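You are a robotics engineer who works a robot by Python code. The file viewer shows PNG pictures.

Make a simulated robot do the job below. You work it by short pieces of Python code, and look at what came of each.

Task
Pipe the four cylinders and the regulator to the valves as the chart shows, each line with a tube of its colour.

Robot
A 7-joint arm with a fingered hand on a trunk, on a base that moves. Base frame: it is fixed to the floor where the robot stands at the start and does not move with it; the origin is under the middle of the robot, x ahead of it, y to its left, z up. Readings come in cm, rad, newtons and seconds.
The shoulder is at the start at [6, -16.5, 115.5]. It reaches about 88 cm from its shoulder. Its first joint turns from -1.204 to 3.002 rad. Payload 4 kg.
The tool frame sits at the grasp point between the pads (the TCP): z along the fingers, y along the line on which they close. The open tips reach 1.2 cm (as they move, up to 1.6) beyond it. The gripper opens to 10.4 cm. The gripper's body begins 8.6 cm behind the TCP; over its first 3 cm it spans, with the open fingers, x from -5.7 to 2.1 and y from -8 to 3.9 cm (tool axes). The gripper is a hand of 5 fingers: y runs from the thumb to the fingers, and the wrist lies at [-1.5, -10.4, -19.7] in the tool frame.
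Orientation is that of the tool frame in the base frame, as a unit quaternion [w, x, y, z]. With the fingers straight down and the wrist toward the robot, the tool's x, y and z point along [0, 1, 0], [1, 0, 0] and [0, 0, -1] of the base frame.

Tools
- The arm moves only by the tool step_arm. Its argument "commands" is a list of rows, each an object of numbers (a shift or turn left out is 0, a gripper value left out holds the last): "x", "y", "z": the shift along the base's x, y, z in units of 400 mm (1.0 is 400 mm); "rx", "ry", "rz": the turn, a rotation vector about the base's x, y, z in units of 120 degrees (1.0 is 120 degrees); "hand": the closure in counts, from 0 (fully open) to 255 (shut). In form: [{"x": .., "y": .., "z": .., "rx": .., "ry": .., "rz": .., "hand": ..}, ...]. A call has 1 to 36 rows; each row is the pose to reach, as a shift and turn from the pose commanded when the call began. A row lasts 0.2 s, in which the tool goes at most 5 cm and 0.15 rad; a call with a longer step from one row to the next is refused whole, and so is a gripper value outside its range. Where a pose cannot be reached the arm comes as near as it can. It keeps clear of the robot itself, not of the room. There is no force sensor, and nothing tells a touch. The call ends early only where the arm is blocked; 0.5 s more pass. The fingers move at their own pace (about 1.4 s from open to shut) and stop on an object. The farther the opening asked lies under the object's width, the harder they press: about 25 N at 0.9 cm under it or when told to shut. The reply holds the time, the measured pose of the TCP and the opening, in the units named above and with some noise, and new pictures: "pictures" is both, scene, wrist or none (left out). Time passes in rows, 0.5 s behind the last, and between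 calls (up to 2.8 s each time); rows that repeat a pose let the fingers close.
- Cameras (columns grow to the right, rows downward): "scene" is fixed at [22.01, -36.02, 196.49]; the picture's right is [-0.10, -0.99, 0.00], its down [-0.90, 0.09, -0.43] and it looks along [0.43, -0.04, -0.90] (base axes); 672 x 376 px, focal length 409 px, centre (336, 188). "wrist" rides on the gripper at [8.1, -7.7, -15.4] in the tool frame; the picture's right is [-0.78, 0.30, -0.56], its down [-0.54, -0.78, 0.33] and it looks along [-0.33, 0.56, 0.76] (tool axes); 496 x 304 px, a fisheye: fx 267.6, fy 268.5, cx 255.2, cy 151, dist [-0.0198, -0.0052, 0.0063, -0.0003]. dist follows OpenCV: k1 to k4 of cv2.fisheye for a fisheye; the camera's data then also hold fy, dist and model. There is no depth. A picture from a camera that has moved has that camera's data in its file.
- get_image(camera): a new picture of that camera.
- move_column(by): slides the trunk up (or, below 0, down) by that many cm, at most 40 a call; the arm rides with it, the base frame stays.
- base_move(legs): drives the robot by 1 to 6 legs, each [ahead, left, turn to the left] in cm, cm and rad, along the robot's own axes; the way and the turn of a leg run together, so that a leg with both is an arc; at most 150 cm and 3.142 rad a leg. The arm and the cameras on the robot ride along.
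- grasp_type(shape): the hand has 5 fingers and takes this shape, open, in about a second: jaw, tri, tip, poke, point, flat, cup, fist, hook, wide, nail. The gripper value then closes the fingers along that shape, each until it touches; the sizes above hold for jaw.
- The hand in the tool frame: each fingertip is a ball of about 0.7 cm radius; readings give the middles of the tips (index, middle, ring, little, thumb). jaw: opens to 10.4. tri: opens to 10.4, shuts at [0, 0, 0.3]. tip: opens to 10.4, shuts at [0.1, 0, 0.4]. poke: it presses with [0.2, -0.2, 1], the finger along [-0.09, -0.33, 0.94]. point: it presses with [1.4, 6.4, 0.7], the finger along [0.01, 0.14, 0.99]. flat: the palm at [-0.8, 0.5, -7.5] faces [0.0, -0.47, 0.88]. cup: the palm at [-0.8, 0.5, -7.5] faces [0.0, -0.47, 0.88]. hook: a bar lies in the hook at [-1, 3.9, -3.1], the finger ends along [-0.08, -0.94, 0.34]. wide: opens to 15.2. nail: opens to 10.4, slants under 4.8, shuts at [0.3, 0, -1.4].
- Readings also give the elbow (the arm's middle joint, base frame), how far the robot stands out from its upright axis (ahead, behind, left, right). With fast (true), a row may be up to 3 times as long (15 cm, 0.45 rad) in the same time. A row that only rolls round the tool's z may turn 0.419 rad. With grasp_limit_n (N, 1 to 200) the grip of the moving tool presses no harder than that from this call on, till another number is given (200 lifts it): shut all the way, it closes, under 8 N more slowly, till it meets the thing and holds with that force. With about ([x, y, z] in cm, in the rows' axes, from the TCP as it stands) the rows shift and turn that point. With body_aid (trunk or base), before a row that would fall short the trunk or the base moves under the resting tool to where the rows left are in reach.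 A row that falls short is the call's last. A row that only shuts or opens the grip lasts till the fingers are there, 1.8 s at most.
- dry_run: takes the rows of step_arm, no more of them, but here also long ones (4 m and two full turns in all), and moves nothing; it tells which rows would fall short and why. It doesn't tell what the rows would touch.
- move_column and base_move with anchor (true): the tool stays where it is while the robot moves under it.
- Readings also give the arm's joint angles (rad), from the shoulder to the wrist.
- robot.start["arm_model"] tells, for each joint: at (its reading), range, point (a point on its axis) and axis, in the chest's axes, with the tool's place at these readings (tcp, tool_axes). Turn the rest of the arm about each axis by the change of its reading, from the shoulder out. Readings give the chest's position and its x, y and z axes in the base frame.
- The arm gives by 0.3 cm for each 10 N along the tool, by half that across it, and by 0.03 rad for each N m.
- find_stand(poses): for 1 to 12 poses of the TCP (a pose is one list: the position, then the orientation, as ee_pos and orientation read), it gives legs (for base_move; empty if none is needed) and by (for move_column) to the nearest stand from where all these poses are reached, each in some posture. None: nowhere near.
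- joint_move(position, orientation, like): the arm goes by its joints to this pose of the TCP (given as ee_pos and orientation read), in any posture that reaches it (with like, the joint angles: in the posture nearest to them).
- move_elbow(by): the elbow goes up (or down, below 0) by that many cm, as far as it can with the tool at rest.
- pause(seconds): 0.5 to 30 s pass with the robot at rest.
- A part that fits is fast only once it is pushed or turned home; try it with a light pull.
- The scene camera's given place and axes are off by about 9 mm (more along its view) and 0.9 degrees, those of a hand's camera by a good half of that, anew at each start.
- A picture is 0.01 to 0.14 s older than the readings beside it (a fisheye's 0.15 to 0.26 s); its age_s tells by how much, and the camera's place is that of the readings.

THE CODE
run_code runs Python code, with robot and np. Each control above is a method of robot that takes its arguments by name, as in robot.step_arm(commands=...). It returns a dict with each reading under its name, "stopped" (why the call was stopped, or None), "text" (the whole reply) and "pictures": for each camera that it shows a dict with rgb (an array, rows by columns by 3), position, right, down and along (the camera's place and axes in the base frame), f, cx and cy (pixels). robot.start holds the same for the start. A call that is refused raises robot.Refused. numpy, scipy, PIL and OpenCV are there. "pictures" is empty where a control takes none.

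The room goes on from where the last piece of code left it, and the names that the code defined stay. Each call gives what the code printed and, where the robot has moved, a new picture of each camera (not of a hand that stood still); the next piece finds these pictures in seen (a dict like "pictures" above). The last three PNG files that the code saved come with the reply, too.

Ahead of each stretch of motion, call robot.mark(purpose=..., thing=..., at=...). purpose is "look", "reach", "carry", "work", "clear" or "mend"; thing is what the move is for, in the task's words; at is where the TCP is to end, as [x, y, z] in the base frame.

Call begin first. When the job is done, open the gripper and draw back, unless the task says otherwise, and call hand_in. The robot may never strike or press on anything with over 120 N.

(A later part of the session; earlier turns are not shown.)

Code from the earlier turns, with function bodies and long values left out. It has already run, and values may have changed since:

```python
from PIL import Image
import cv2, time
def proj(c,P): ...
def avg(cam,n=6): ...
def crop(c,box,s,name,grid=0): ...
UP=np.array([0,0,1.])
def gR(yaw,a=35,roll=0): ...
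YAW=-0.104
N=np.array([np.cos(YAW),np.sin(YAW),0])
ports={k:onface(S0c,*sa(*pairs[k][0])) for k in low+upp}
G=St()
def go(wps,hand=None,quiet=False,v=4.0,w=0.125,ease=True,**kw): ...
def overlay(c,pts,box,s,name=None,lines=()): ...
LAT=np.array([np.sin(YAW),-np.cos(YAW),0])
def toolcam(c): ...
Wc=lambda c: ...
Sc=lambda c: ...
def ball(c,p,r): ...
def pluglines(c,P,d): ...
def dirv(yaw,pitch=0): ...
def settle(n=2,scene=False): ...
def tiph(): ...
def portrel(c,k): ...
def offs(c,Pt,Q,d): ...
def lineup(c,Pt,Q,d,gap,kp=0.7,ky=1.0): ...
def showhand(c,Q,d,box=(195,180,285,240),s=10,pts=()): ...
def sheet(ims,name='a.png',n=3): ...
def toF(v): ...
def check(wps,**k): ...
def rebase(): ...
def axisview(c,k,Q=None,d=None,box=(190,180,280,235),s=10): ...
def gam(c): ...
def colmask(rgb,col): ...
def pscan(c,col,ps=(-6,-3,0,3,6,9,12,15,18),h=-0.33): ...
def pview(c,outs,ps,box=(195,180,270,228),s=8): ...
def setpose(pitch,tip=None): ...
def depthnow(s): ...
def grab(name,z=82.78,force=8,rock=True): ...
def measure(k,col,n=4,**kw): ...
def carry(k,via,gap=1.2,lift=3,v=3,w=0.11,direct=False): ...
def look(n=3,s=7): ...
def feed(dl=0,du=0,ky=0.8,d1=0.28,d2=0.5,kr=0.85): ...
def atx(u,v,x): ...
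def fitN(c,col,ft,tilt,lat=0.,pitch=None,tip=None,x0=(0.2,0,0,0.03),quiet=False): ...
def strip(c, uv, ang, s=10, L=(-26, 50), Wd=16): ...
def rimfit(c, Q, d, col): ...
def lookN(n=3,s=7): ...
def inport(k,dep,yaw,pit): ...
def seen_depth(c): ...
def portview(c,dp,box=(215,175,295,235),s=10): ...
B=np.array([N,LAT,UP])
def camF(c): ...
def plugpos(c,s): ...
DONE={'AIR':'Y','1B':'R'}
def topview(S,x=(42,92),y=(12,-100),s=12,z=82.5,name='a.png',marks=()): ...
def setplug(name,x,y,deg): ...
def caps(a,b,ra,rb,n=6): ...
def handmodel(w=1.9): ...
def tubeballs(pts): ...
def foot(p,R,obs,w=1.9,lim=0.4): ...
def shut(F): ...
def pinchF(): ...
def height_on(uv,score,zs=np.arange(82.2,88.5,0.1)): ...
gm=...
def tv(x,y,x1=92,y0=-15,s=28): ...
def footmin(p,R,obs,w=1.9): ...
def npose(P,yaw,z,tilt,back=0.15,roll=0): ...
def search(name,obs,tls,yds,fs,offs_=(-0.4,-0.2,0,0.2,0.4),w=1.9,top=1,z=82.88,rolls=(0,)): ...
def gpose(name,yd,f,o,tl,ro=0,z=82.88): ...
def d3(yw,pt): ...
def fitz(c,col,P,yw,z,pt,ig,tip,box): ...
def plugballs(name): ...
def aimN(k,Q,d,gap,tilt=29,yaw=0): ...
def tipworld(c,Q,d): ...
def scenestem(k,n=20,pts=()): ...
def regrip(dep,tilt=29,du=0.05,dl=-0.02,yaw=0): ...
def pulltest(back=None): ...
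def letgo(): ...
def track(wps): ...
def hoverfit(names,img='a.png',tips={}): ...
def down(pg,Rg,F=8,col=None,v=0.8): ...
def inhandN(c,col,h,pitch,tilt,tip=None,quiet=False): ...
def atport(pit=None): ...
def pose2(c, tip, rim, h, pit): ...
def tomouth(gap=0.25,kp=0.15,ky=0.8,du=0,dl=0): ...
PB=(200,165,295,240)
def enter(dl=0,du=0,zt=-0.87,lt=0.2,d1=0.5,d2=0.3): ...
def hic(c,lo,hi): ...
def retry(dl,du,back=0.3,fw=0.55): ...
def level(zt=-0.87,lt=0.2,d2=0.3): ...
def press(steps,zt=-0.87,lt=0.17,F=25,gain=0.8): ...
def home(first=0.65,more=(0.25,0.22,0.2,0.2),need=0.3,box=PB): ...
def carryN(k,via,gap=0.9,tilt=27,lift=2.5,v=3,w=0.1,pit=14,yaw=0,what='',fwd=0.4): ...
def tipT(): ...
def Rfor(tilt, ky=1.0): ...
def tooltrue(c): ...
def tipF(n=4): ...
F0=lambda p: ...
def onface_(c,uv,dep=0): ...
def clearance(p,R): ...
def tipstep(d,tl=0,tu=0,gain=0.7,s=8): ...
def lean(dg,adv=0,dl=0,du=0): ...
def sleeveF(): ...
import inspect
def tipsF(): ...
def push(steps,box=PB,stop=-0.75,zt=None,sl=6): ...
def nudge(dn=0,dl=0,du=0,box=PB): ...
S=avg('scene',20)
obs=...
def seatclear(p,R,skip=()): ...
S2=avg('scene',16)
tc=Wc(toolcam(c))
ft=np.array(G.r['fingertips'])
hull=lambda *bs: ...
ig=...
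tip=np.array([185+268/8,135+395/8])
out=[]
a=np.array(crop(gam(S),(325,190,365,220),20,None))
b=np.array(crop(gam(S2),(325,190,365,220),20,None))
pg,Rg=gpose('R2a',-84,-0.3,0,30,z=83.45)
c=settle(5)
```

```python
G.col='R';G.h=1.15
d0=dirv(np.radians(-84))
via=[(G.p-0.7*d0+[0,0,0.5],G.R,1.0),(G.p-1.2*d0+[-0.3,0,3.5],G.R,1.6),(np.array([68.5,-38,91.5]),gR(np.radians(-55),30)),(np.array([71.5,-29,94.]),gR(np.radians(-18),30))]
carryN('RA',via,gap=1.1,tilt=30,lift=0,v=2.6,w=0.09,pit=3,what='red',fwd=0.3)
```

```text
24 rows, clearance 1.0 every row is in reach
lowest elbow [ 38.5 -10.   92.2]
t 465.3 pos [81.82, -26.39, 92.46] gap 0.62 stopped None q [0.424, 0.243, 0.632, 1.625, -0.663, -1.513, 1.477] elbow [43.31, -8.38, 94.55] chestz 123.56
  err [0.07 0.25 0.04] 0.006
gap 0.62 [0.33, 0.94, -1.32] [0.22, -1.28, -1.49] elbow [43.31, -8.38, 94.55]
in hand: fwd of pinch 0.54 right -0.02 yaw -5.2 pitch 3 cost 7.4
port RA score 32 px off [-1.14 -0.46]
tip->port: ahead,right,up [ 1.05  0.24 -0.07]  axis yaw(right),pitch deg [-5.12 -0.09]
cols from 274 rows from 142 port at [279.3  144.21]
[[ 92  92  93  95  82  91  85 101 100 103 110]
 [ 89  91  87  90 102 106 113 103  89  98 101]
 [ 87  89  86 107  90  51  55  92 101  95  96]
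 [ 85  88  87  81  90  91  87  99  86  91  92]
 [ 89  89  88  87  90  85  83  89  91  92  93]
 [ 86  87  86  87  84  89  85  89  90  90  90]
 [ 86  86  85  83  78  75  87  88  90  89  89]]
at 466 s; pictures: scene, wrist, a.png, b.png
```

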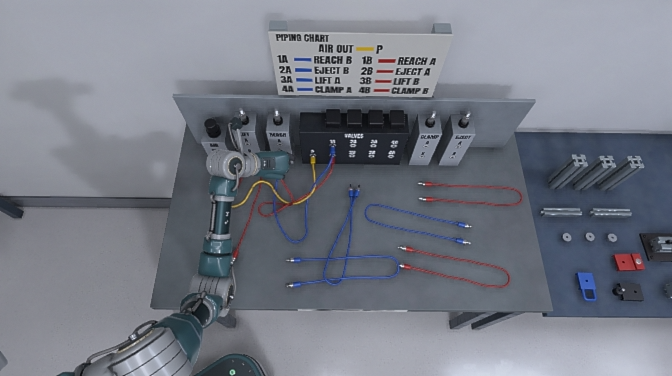

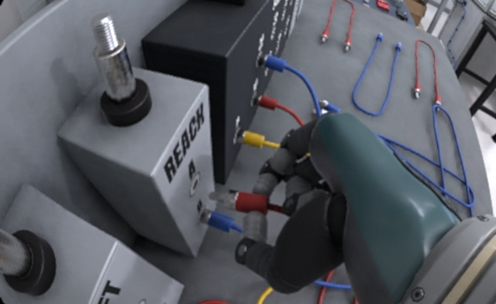

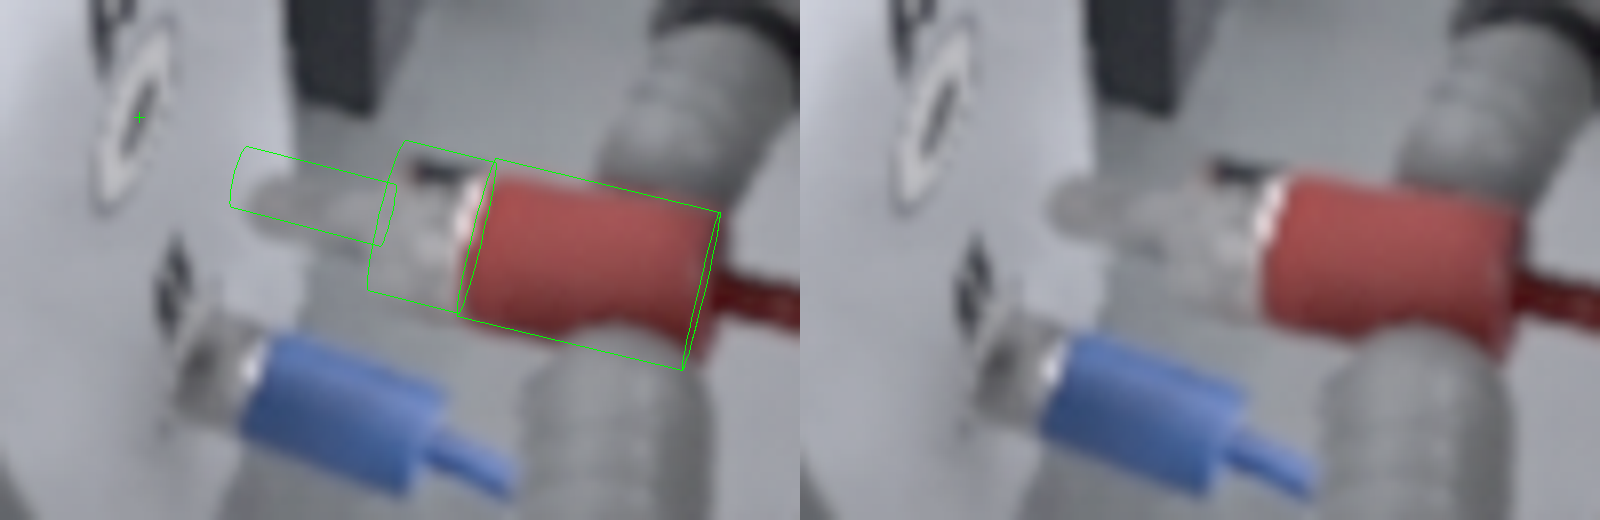

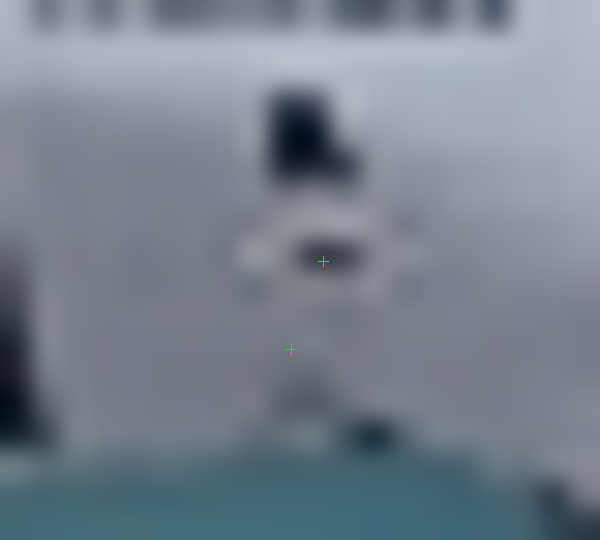

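```python
c=G.c;S3=avg('scene',30);sc_=Sc(S3)
tip=np.array([178+248/8,170+205/8]);rim=np.array([178+481/8,170+255/8])
for h in(0.9,1.2,1.5):
    for pit in(-15,-8,0):
        print(h,pit,end=' ');Q,d=pose2(c,tip,rim,h,pit);T=tipworld(c,Q,d);print('    scene tip px(30x)',(proj(sc_,T)-[269,136]+0.5)*30,'rel',B@(T-ports['RA']))
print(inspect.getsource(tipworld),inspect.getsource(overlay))
g=S3['rgb'].astype(float).mean(2);print(np.round(g[142:153,274:286]).astype(int))
x=S3['rgb'][138:156,269:290].astype(float);x=np.clip((x-50)/60,0,1)*255
Image.fromarray(x.astype(np.uint8)).resize((21*40,18*40),Image.BICUBIC).save('a.png')
```

```text
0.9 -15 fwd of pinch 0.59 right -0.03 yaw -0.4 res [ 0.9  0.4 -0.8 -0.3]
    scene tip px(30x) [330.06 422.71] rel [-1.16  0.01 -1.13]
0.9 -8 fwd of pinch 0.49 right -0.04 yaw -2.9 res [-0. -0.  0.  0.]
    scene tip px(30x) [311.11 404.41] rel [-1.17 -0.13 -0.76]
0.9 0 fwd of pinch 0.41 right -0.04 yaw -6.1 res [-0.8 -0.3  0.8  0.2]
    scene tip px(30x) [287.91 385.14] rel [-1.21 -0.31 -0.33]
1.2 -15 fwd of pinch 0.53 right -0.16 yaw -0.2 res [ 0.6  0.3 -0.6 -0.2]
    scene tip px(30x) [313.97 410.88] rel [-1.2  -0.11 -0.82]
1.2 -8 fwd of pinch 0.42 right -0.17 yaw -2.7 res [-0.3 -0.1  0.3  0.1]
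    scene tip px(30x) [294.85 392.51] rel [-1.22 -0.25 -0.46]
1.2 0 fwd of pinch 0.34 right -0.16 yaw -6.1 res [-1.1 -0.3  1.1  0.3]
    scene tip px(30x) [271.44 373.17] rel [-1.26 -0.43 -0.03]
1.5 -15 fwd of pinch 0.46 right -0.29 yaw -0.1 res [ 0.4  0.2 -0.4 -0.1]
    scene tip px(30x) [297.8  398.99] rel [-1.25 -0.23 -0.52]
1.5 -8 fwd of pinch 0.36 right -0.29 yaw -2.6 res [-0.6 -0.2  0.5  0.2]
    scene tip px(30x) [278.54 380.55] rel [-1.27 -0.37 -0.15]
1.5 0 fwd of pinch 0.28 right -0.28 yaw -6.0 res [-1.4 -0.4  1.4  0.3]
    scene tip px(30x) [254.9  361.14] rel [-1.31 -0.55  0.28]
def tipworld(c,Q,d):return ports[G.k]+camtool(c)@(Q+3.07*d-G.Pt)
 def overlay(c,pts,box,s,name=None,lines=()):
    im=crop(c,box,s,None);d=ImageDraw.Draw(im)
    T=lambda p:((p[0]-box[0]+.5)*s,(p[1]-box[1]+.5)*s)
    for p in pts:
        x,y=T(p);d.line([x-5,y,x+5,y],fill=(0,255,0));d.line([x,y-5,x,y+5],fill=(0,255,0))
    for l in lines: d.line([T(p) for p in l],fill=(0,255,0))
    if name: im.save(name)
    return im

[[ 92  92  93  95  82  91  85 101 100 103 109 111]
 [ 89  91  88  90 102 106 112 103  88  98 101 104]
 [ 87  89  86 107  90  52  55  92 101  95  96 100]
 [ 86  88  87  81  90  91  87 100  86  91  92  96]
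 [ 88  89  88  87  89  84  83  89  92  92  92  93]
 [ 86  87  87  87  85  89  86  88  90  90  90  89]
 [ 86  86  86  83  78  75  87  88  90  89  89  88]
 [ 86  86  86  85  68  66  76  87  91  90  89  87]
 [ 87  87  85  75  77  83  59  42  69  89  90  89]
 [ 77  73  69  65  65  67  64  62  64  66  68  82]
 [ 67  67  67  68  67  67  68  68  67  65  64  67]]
at 466 s; pictures: a.png
```

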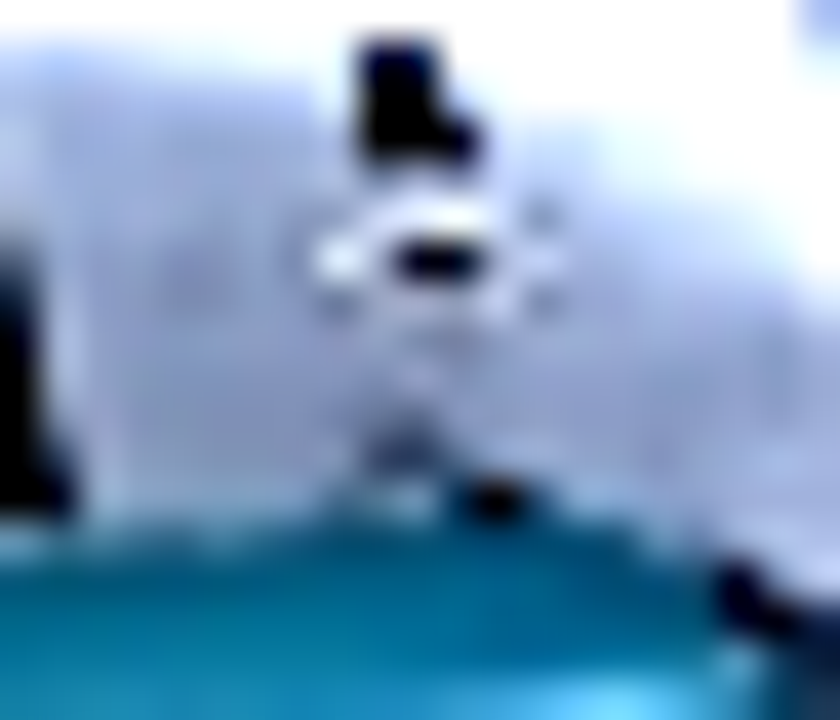

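```python
G.h=1.17;G.pit=-8;G.Q,G.d=pose2(c,tip,rim,G.h,G.pit)
p1,R1=lineup(c,G.Pt,G.Q,G.d,0.3,kp=0.9,ky=1.0)
print(clearance(p1+1.8*N,R1),seatclear(p1+1.8*N,R1),track([(p1+1.8*N,R1)])[-1][1]);check([(p1+1.8*N,R1)])
BX=(230,192,268,212)
tomouth(0.3,kp=0.9,ky=1.0)
G.Pt,uv=portrel(G.c,'RA');offs(G.c,G.Pt,G.Q,G.d)
Image.fromarray(showhand(gm(G.c,220),G.Q,G.d,(178,170,278,235),8,[uv])).save('b.png')
```

```text
fwd of pinch 0.43 right -0.15 yaw -2.8 res [-0.3 -0.1  0.3  0.1]
tip->port: ahead,right,up [1.21 0.24 0.49]  axis yaw(right),pitch deg [ -2.56 -11.02]
0.7560810486131828 (4.17, 'RB') [43.26 -7.99 94.47]
3 rows, clearance 0.8 every row is in reach
tip->port: ahead,right,up [1.21 0.24 0.49]  axis yaw(right),pitch deg [ -2.56 -11.02]
gap 0.62 err [ 0.04 -0.15  0.11] shift [ 0.17 -0.17  1.26] tcpF [-2.9   0.19 -1.05] depth -0.18
cols from 274 rows from 142 port at [279.3  144.21]
[[ 92  92  96  92  82  90  79  95  98 105 106]
 [ 91  90  86  86 100 107 104  91  80  91  96]
 [ 90  89  83 101  86  48  50  78  92  90  92]
 [ 89  88  84  77  90  70  61  80  76  86  88]
 [ 89  88  86  84  83  60  56  76  84  87  88]
 [ 87  86  86  85  78  68  63  78  80  85  85]
 [ 86  84  85  70  77  84  90  90  79  84  85]]
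port RA score 40 px off [-0.08  0.93]
tip->port: ahead,right,up [ 0.29 -0.05 -0.1 ]  axis yaw(right),pitch deg [ 0.19 -1.33]
at 468 s; pictures: scene, wrist, a.png, b.png
```

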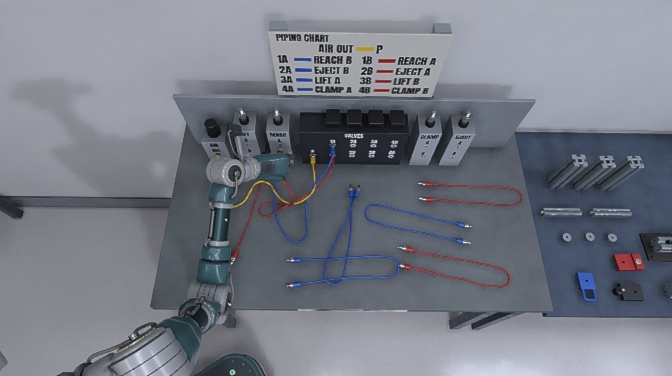

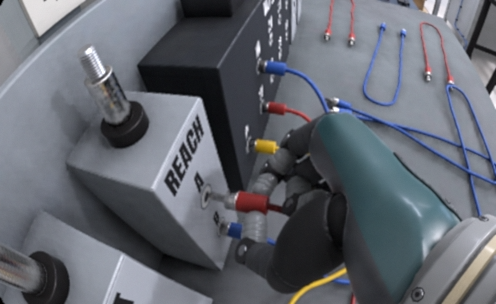

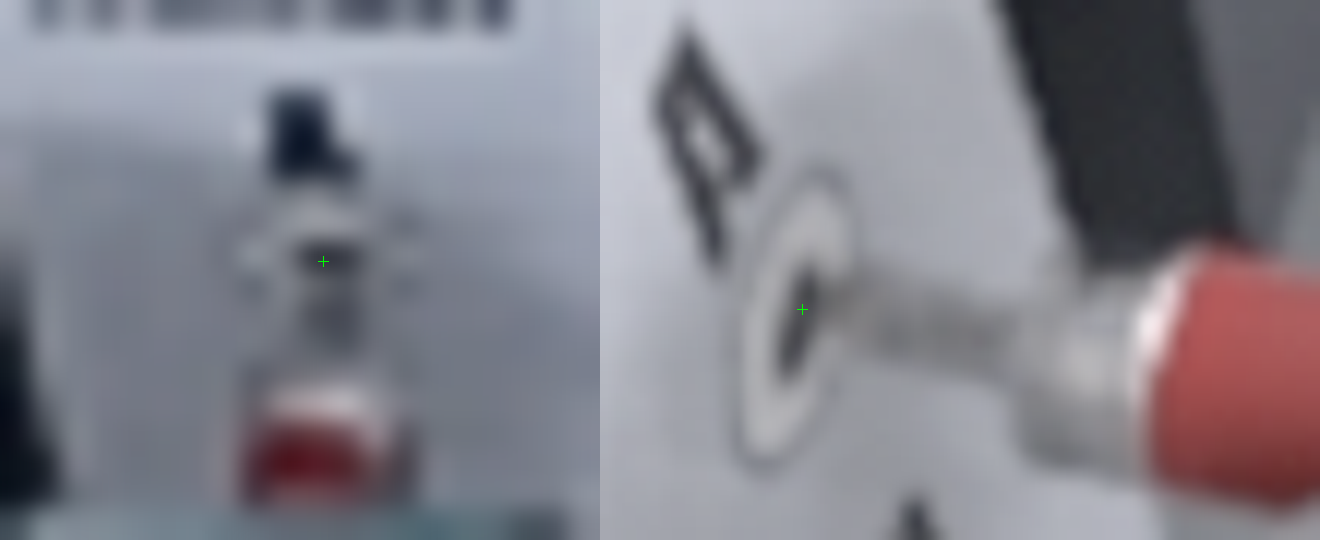

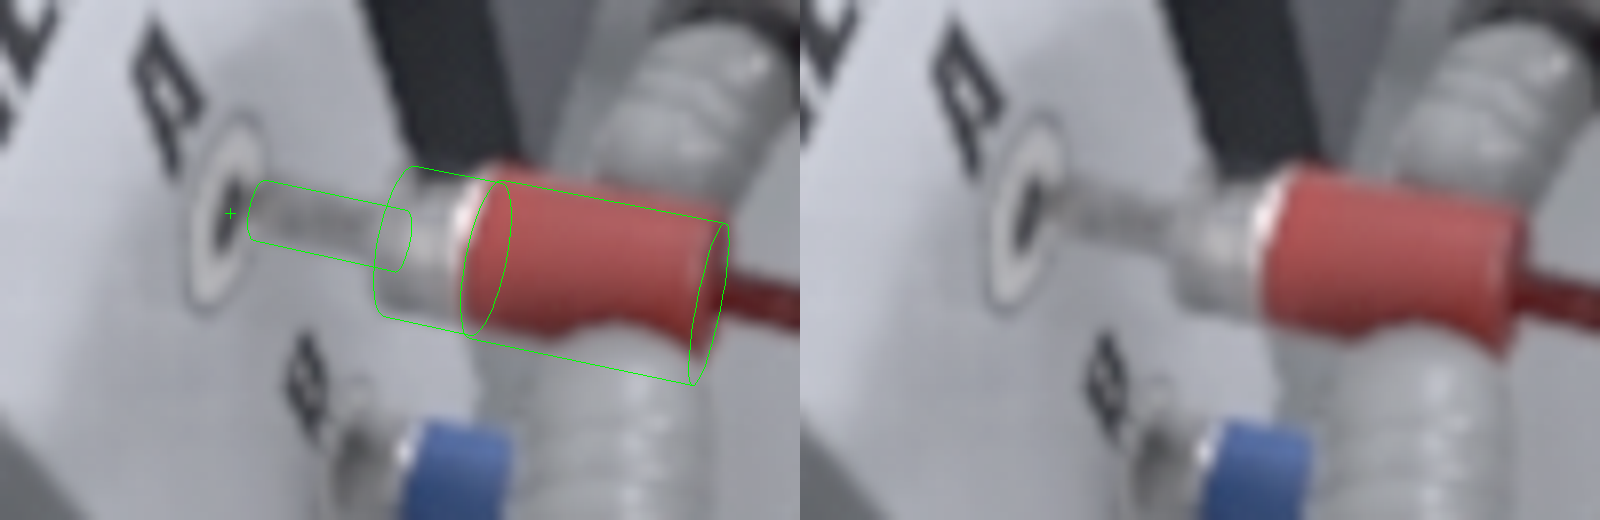

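```python
G.port=ports['RA'].copy()
robot.mark(purpose='work',thing='tube plug into port REACH A',at=(G.p+1.7*N).tolist())
G.c0=G.c;G.a0=plugpos(G.c0,np.zeros(3));t0=tipsF();print(t0)
go([(G.p+0.12*N-0.17*UP,G.R,0.2),(G.p+0.65*N-0.17*UP,G.R,0.25)],quiet=True,ease=False);lookN(4);print(tipsF(),plugpos(G.c,G.s)-G.a0)
sheet([portview(G.c,0.35,PB,8)[0]],n=1)
```

```text
[-3.59  0.    0.19]
gap 0.67 err [-0.05 -0.12  0.07] shift [ 0.49  0.14 -1.04] tcpF [-2.35  0.21 -1.26] depth 0.35
[-3.04  0.03 -0.02] 0.6200000000000001
at 470 s; pictures: scene, wrist, a.png
```

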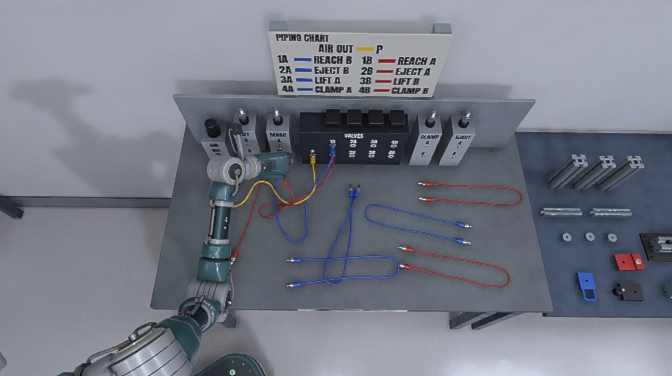

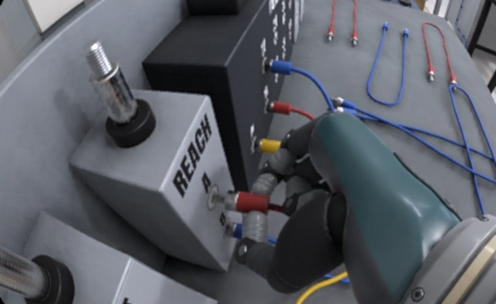

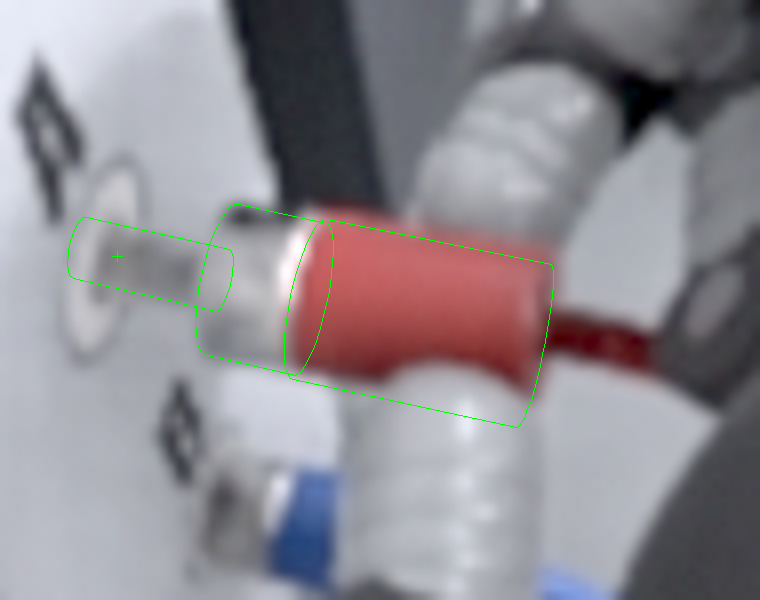

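```python
def seat(first=0.75,more=(0.35,0.25,0.2,0.15,0.15),zt=0.08,lt=0.0,dep0=0.35,box=PB,F=25):
    # press on along the axis; stops once the plug has passed the catch and stands against the stop
    k=G.k;robot.mark(purpose='work',thing=f'press tube plug home in port {k}',at=(G.p+(1.44-dep0)*N).tolist())
    if F:shut(F);G.c0=settle(3);G.c=G.c0;G.a0=plugpos(G.c0,np.zeros(3))
    ims=[];last=0
    for st in (first,)+tuple(more):
        t=tipsF();go([(G.p+st*N+0.6*((zt-t[2])*UP+(lt-t[1])*LAT),G.R)],v=0.35,quiet=True,ease=False);lookN(4);ims.append(portview(G.c,1.44,box,8)[0]);a=plugpos(G.c,G.s)-G.a0
        print('   depth',round(dep0+a,2),'tips',tipsF())
        if G.e[0]<-0.62 or abs(G.s[0])>6 or abs(G.s[2])>6 or (dep0+a>1.3 and G.e[0]<-0.42):break
        last=a
    sheet(ims[-4:],n=2);return ims
ims=seat()
```

```text
gap 0.58 err [-0.23  0.02  0.02] shift [ 2.29  0.45 -0.81] tcpF [-1.77  0.34 -1.25] depth 0.8
   depth 0.76 tips [-2.46  0.16 -0.01]
gap 0.58 err [-0.46 -0.04  0.07] shift [ 3.06  0.43 -0.8 ] tcpF [-1.66  0.19 -1.14] depth 0.86
   depth 0.8 tips [-2.35  0.    0.1 ]
gap 0.66 err [-0.7   0.01 -0.04] shift [ 4.15  0.62 -1.35] tcpF [-1.64  0.23 -1.26] depth 0.8
   depth 0.79 tips [-2.33  0.05 -0.02]
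at 474 s; pictures: scene, wrist, a.png
```

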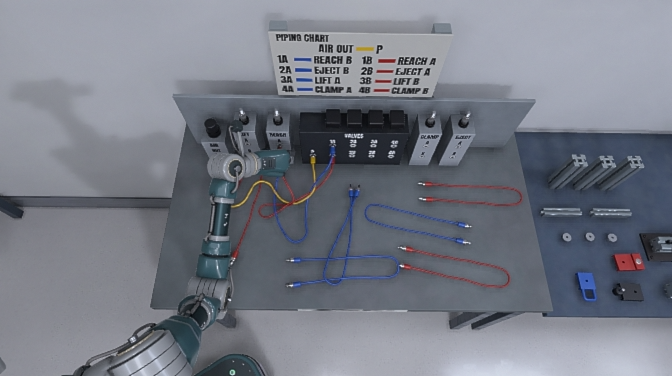

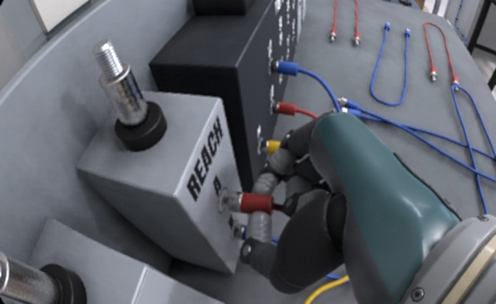

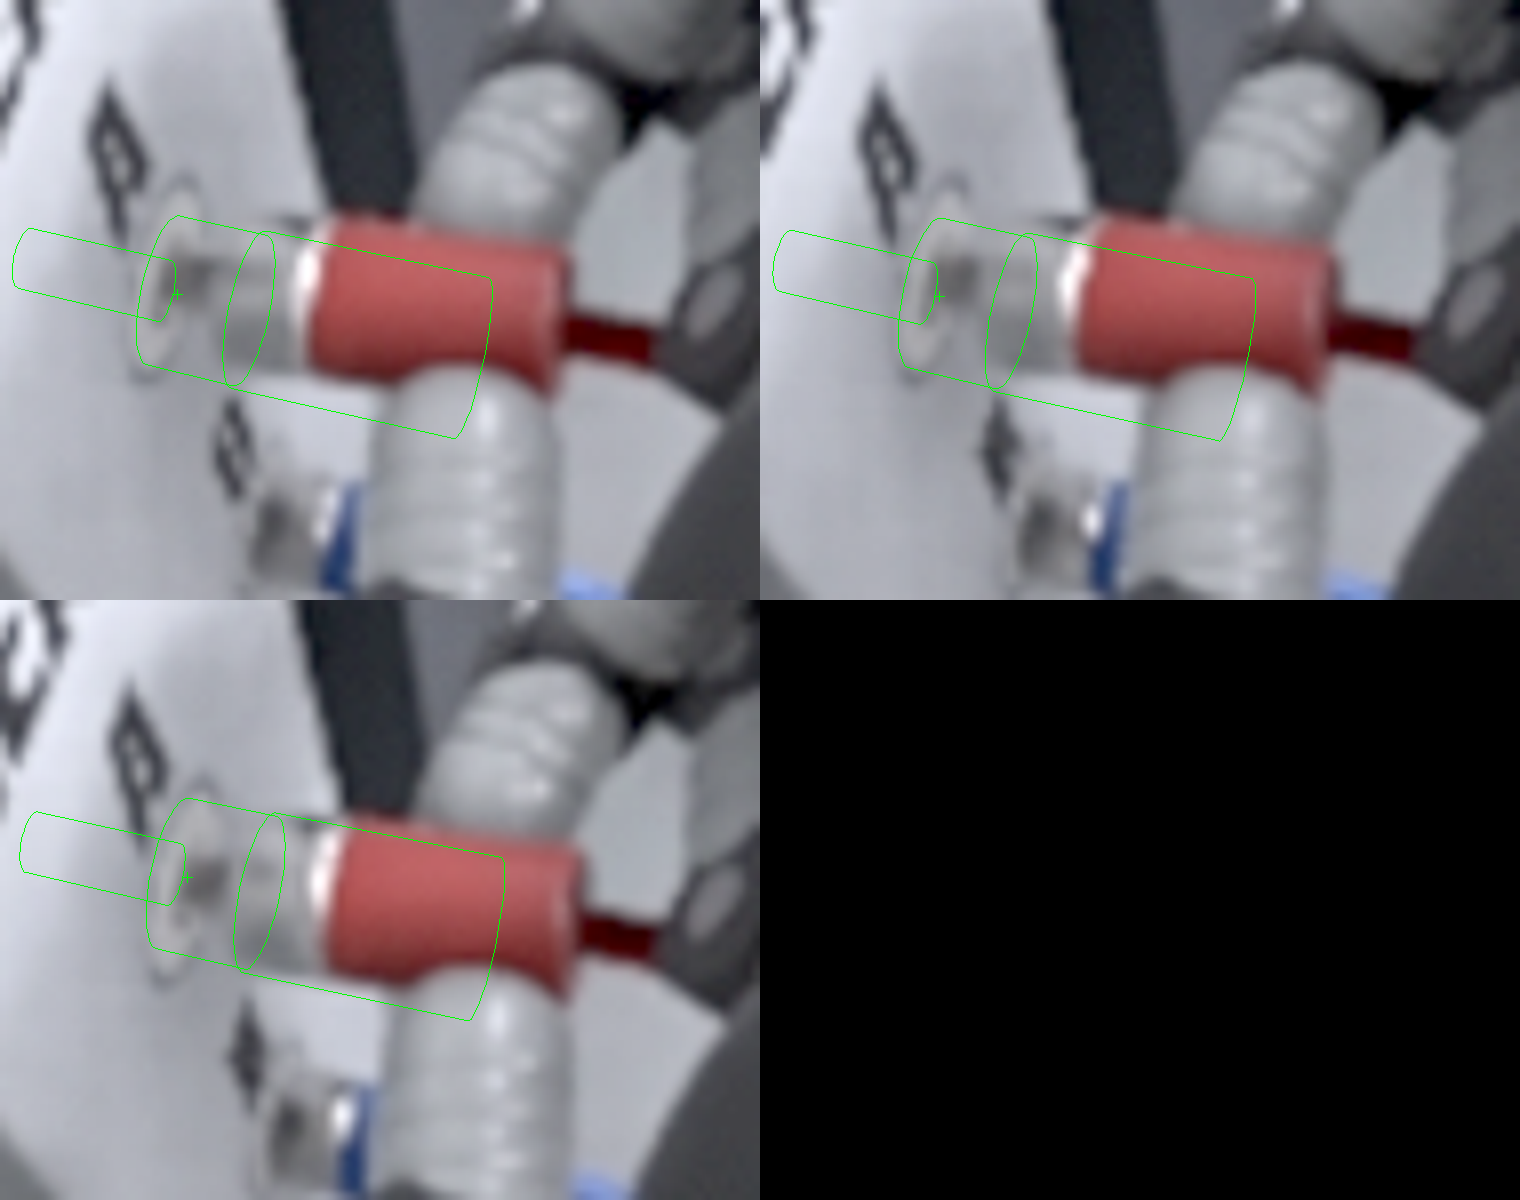

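```python
def scenesleeve(k,dep,col='R',n=24):
    S=avg('scene',n);sc_=Sc(S);u0=proj(sc_,ports[k]);u=u0.round().astype(int)
    m=colmask(S['rgb'],col)[u[1]+2:u[1]+13,u[0]-6:u[0]+7];m=m-np.median(m[:2]);m=np.clip(m,0,None)
    pr=[proj(sc_,ports[k]-t*N) for t in np.arange(0,4.5,0.1)];pr=np.array(pr)
    for i in range(m.shape[0]):
        if m[i].max()>0.4*m.max():
            w=np.clip(m[i]-0.25*m[i].max(),0,None);cx=(w*np.arange(u[0]-6,u[0]+7)).sum()/w.sum();row=u[1]+2+i
            print('row',row,'sleeve col',round(cx,2),'axis col',round(np.interp(row,pr[:,1],pr[:,0]),2),'strength',round(m[i].max(),2))
    return np.array(overlay(gam(S),[u0],(u[0]-10,u[1]-6,u[0]+10,u[1]+14),30,None,pluglines(sc_,*inport(k,dep,0,0))))
Image.fromarray(scenesleeve('RA',0.8)).save('a.png')
```

```text
row 146 sleeve col 279.11 axis col 279.16 strength 0.1
row 147 sleeve col 279.17 axis col 279.08 strength 0.22
row 148 sleeve col 279.2 axis col 279.01 strength 0.15
at 474 s; pictures: a.png
```

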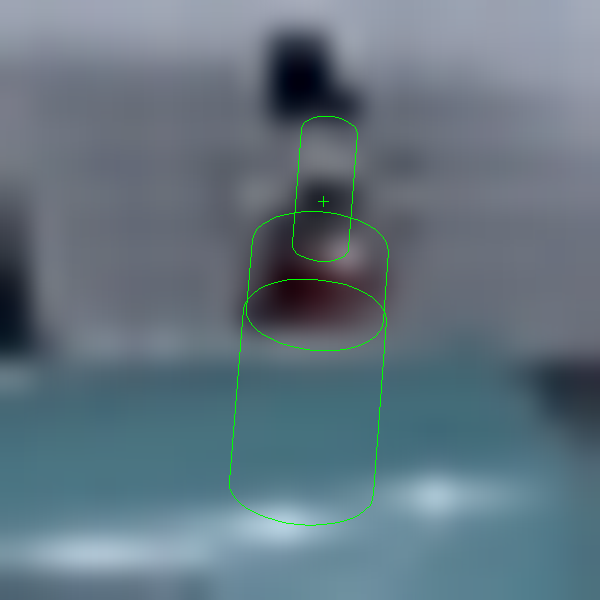

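```python
ims=[nudge(dn=-0.1,du=-0.25)]
sheet(ims,n=2)
```

```text
gap 0.65 err [-0.51  0.02  0.15] shift [ 3.93  0.44 -0.37] tcpF [-1.56  0.25 -1.32] depth 0.89
   advance 0.56 tips [-2.26  0.06 -0.09] [0.38, 0.87, -1.39] [-0.02, -1.23, -1.57]
at 475 s; pictures: scene, wrist, a.png
```

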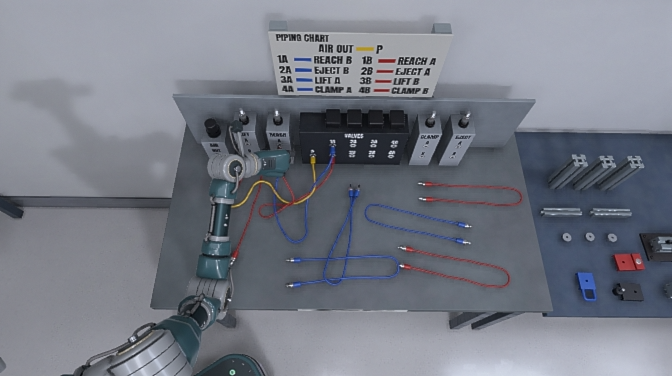

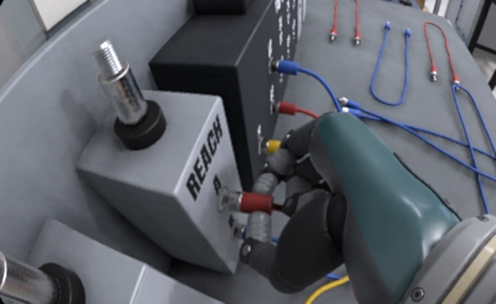

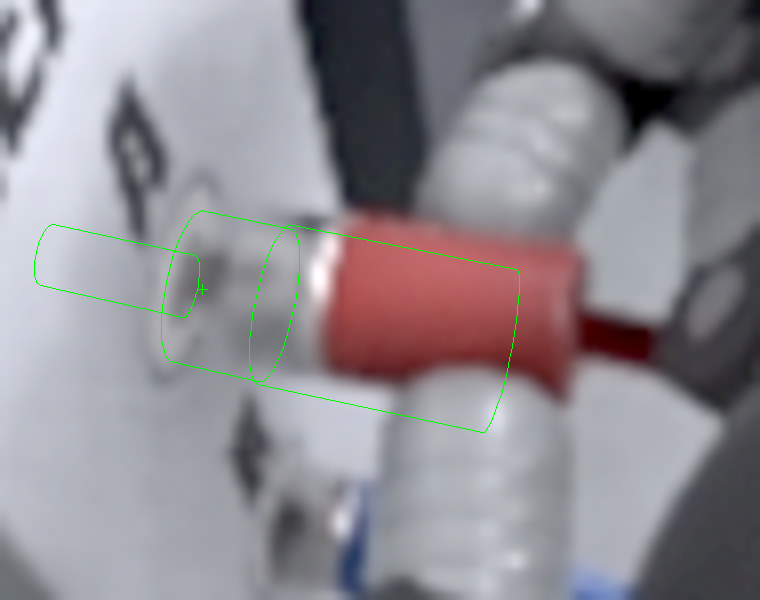

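```python
ims=[nudge(dn=0.08,du=-0.2,dl=-0.04)]
sheet(ims,n=2)
```

```text
gap 0.67 err [-0.47  0.03  0.07] shift [3.52 0.04 0.82] tcpF [-1.43  0.21 -1.6 ] depth 1.05
   advance 0.65 tips [-2.13  0.03 -0.37] [0.38, 0.87, -1.39] [0.04, -1.24, -1.62]
at 477 s; pictures: scene, wrist, a.png
```

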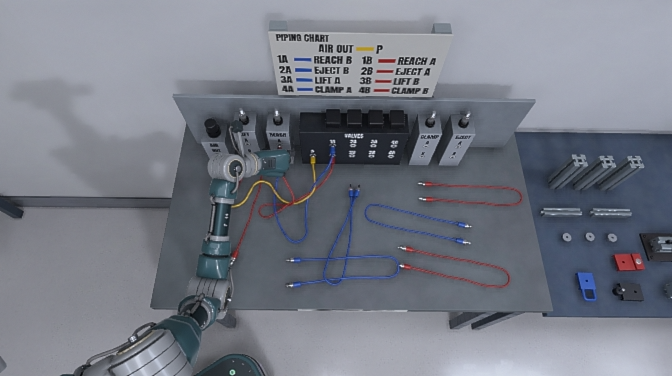

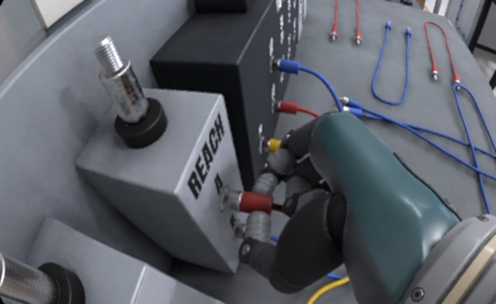

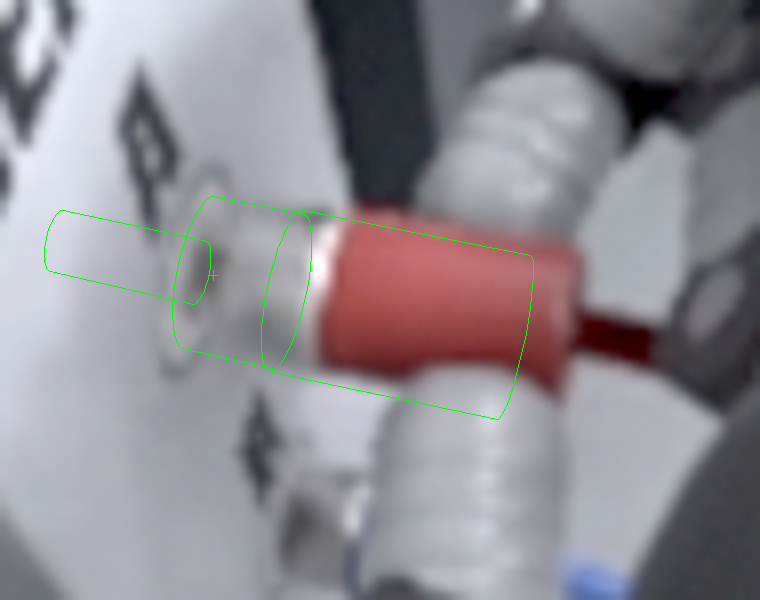

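```python
ims=[nudge(dn=0.25,du=-0.03,dl=-0.04)]
sheet(ims,n=2)
```

```text
gap 0.68 err [-0.4   0.08  0.11] shift [ 3.25 -0.12  0.84] tcpF [-1.12  0.22 -1.59] depth 1.38
   advance 1.09 tips [-1.82  0.04 -0.36] [0.38, 0.87, -1.39] [0.04, -1.24, -1.62]
at 478 s; pictures: scene, wrist, a.png
```

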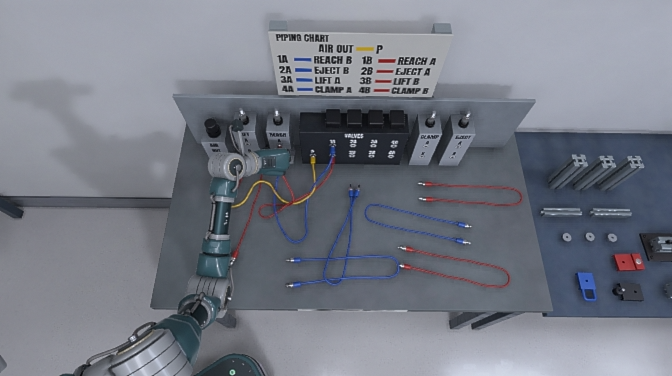

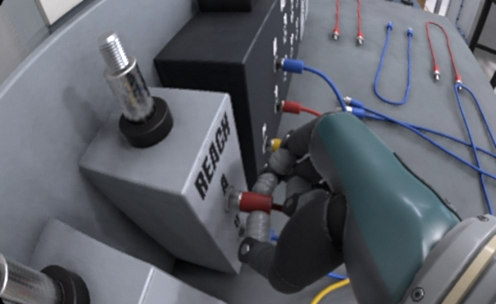

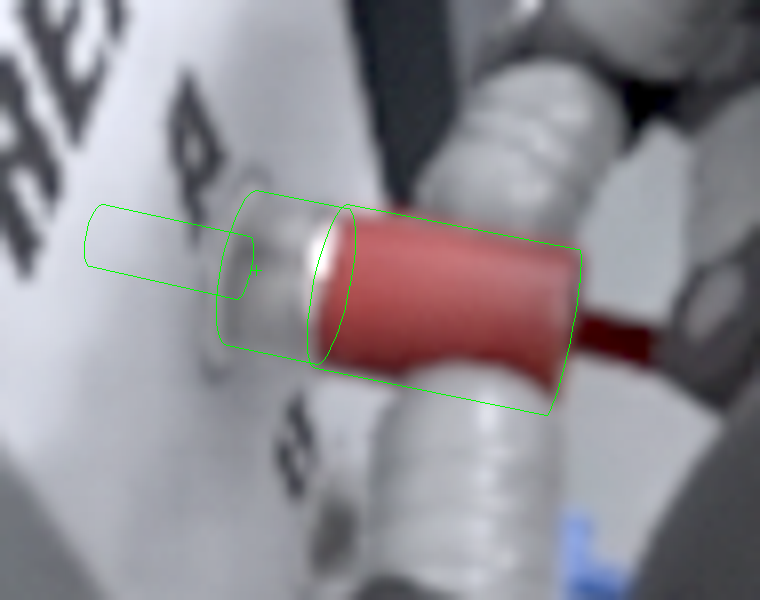

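```python
ims=[nudge(dn=0.15)]
im,mv=pulltest();ims.append(im)
sheet(ims,n=2)
S=avg('scene',20)
topview(S,x=(44,90),y=(0,-62),s=22,name='b.png')
```

```text
gap 0.71 err [-0.41  0.09  0.09] shift [ 3.8 -0.1  1. ] tcpF [-0.98  0.23 -1.61] depth 1.48
   advance 0.96 tips [-1.67  0.04 -0.38] [0.38, 0.87, -1.39] [0.01, -1.25, -1.72]
gap 0.6 err [ 0.35 -0.13  0.13] shift [ 0.21 -1.28  2.71] tcpF [-1.13  0.01 -1.57] depth 1.59
plug moved under the pull 0.11
at 480 s; pictures: scene, wrist, a.png, b.png
```

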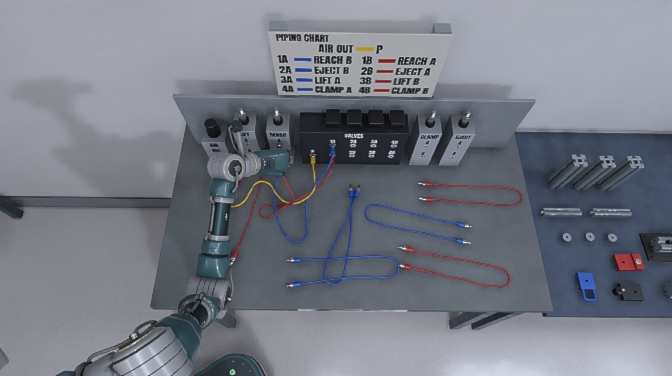

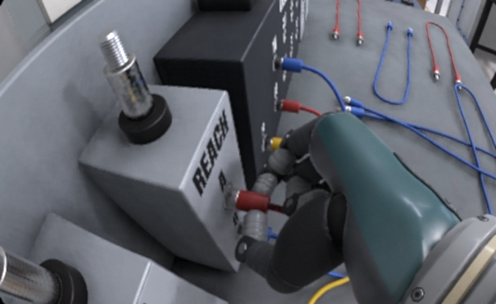

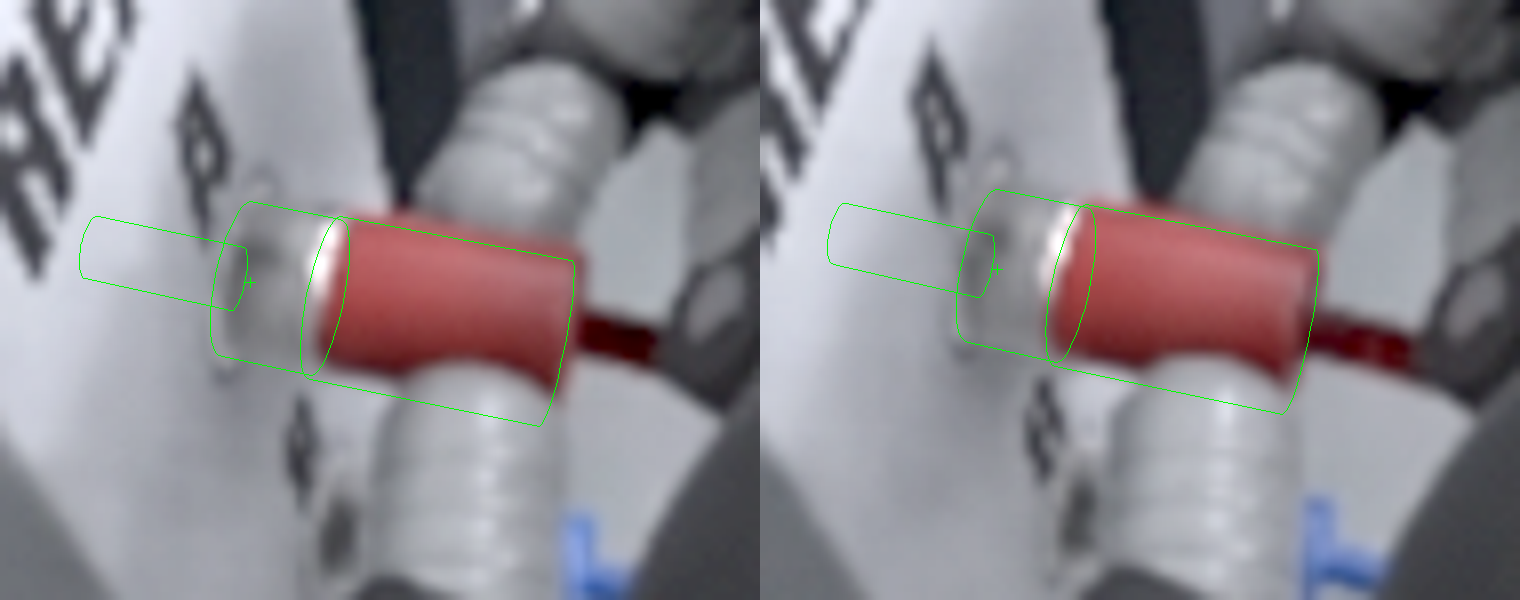

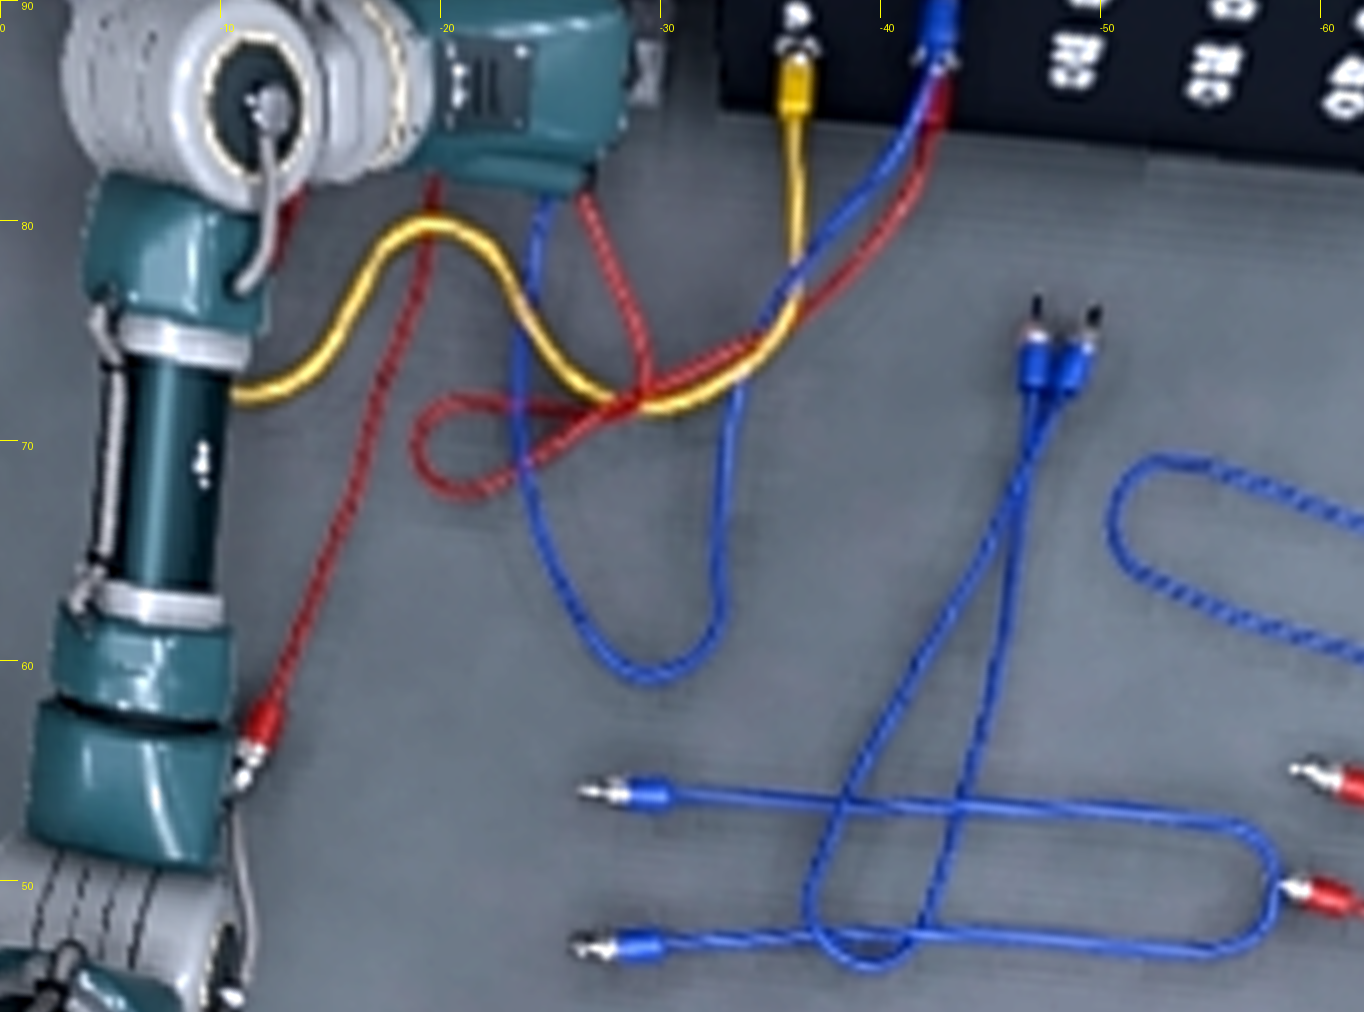

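```python
DONE['RA']='R'
setplug('R1a',58.9,-6.3,167);setplug('R1b',57.2,-11.95,161)
obs={'R1b':plugballs('R1b')}
search('R1a',obs,[30],[140,145,150,155,160,167],[-0.3],offs_=(0,),top=6)
print([j['range'] for j in robot.start['arm_model']['joints']] if 'joints' in robot.start['arm_model'] else robot.start['arm_model'])
def trk(wp,every=3):
    T=track(wp)
    for i,t in enumerate(T):
        if i%every==0 or i==len(T)-1:print(i,np.round(t[0],2),np.round(t[1],1),np.round(t[2],3))
pg,Rg=gpose('R1a',152,-0.3,0,30)
p0=np.array(G.r['ee_pos']);rad=np.radians
wp=[(p0+[0,0,2.2]-1.2*N,G.R,1.5),(np.array([74,-22,96.]),gR(rad(30),33)),(np.array([63,-10,92.]),gR(rad(115),30)),(pg+[0,0,4.5],Rg),(pg+[0,0,1.5],Rg,1.8)]
check(wp)
wp2=wp+[(pg,Rg),(pg+[-1,0,4],Rg),(np.array([52,-18,94.]),gR(rad(115),30)),(np.array([53,-36,97.]),gR(rad(60),30)),(np.array([65,-50,94.]),gR(rad(10),30)),(toF([-4,0,-1.2]),gR(YAW,30))]
trk(wp2)
```

```text
tilt 30 roll 0 f -0.3 [((0.67, 'thumb', 'R1b'), 167, 0, 14.3), ((0.55, 'thumb', 'R1b'), 140, 0, 20.2), ((0.51, 'thumb', 'R1b'), 160, 0, 15.7), ((0.5, 'thumb', 'R1b'), 145, 0, 19.3), ((0.48, 'thumb', 'R1b'), 150, 0, 18.0), ((0.48, 'thumb', 'R1b'), 155, 0, 16.9)]
{'at': [0.10472, 1.6352, 0.95836, 1.84987, 1.74707, -1.9539, 0.3557], 'range': [[-1.15192, 2.96706], [-0.40143, 2.56563], [-2.56563, 2.56563], [0.03491, 2.51327], [-2.86234, 2.86234], [-2.00713, 2.00713], [-3.00197, 3.00197]], 'point': [[5.91, -9.03, 0.03], [5.91, -16.03, 0.06], [5.84, -26.21, 0.75], [6.65, -49.84, 4.12], [11.7, -48.36, 13.13], [21.9, -41.21, 30.97], [25.21, -41.23, 26.58]], 'axis': [[0.0, -1.0, 0.004], [-0.9944, -0.0004, -0.1053], [-0.0068, -0.9977, 0.0681], [-0.8741, 0.039, 0.4841], [0.4687, 0.3288, 0.8199], [0.2786, -0.9358, 0.216], [0.6023, -0.005, -0.7983]], 'slides': [False, False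, False, False, False, False, False], 'tcp': [32.36, -39.83, 11.24], 'tool_axes': [[-0.0007, 1.0, -0.0067], [1.0, 0.0007, 0.0006], [0.0006, -0.0067, -1.0]]}
28 rows, clearance 1.2 every row is in reach
0 [ 0.42  0.22  0.64  1.57 -0.7  -1.34  1.65] [42.9 -7.5 94.3] 0.0
3 [ 0.33  0.2   0.66  1.79 -0.53 -1.4   1.41] [40.2 -8.5 92.9] 0.0
6 [ 0.15  0.22  0.73  2.04 -0.15 -1.47  1.08] [ 35.5 -11.9  91.4] 0.0
9 [-0.    0.26  0.81  2.13  0.23 -1.47  0.82] [ 31.6 -15.3  91.2] 0.0
12 [-0.12  0.31  0.85  2.13  0.6  -1.44  0.56] [ 28.9 -18.4  91.8] 0.0
15 [-0.19  0.37  0.85  2.08  0.91 -1.46  0.29] [ 28.  -21.2  92.9] 0.0
18 [-0.21  0.44  0.79  2.01  1.14 -1.53  0.03] [ 28.6 -23.3  94. ] 0.0
21 [-0.2   0.5   0.68  1.9   1.3  -1.6  -0.24] [ 30.  -24.4  94.8] 0.0
24 [-0.15  0.55  0.51  1.77  1.39 -1.68 -0.51] [ 32.1 -24.7  95.4] 0.0
27 [-0.16  0.53  0.46  1.72  1.37 -1.67 -0.61] [ 31.6 -24.3  95. ] 0.0
30 [-0.37  0.48  0.78  1.97  1.43 -1.67 -0.38] [ 25.1 -26.2  95.7] 0.0
33 [-0.53  0.36  1.13  2.12  1.46 -1.66 -0.19] [ 18.9 -26.   96.3] 0.0
36 [-0.56  0.3   1.33  2.11  1.39 -1.6  -0.05] [ 16.6 -25.1  96.4] 0.0
39 [-0.56  0.27  1.46  2.1   1.26 -1.52  0.14] [ 15.8 -24.6  96.3] 0.0
42 [-0.52  0.3   1.48  2.05  1.01 -1.44  0.38] [ 17.5 -24.7  95.9] 0.0
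45 [-0.39  0.38  1.38  1.94  0.63 -1.36  0.69] [ 22.3 -25.2  95.1] 0.0
48 [-0.22  0.48  1.24  1.78  0.23 -1.34  1.  ] [ 28.6 -25.1  95.1] 0.0
51 [-0.02  0.45  0.92  1.82 -0.11 -1.46  1.28] [ 33.8 -21.   93.8] 0.0
54 [ 0.23  0.41  0.6   1.71 -0.4  -1.57  1.53] [ 40.  -15.8  94.1] 0.0
56 [ 0.34  0.38  0.49  1.61 -0.51 -1.6   1.62] [ 42.7 -13.3  94.8] 0.0
at 480 s; pictures: scene, wrist
```

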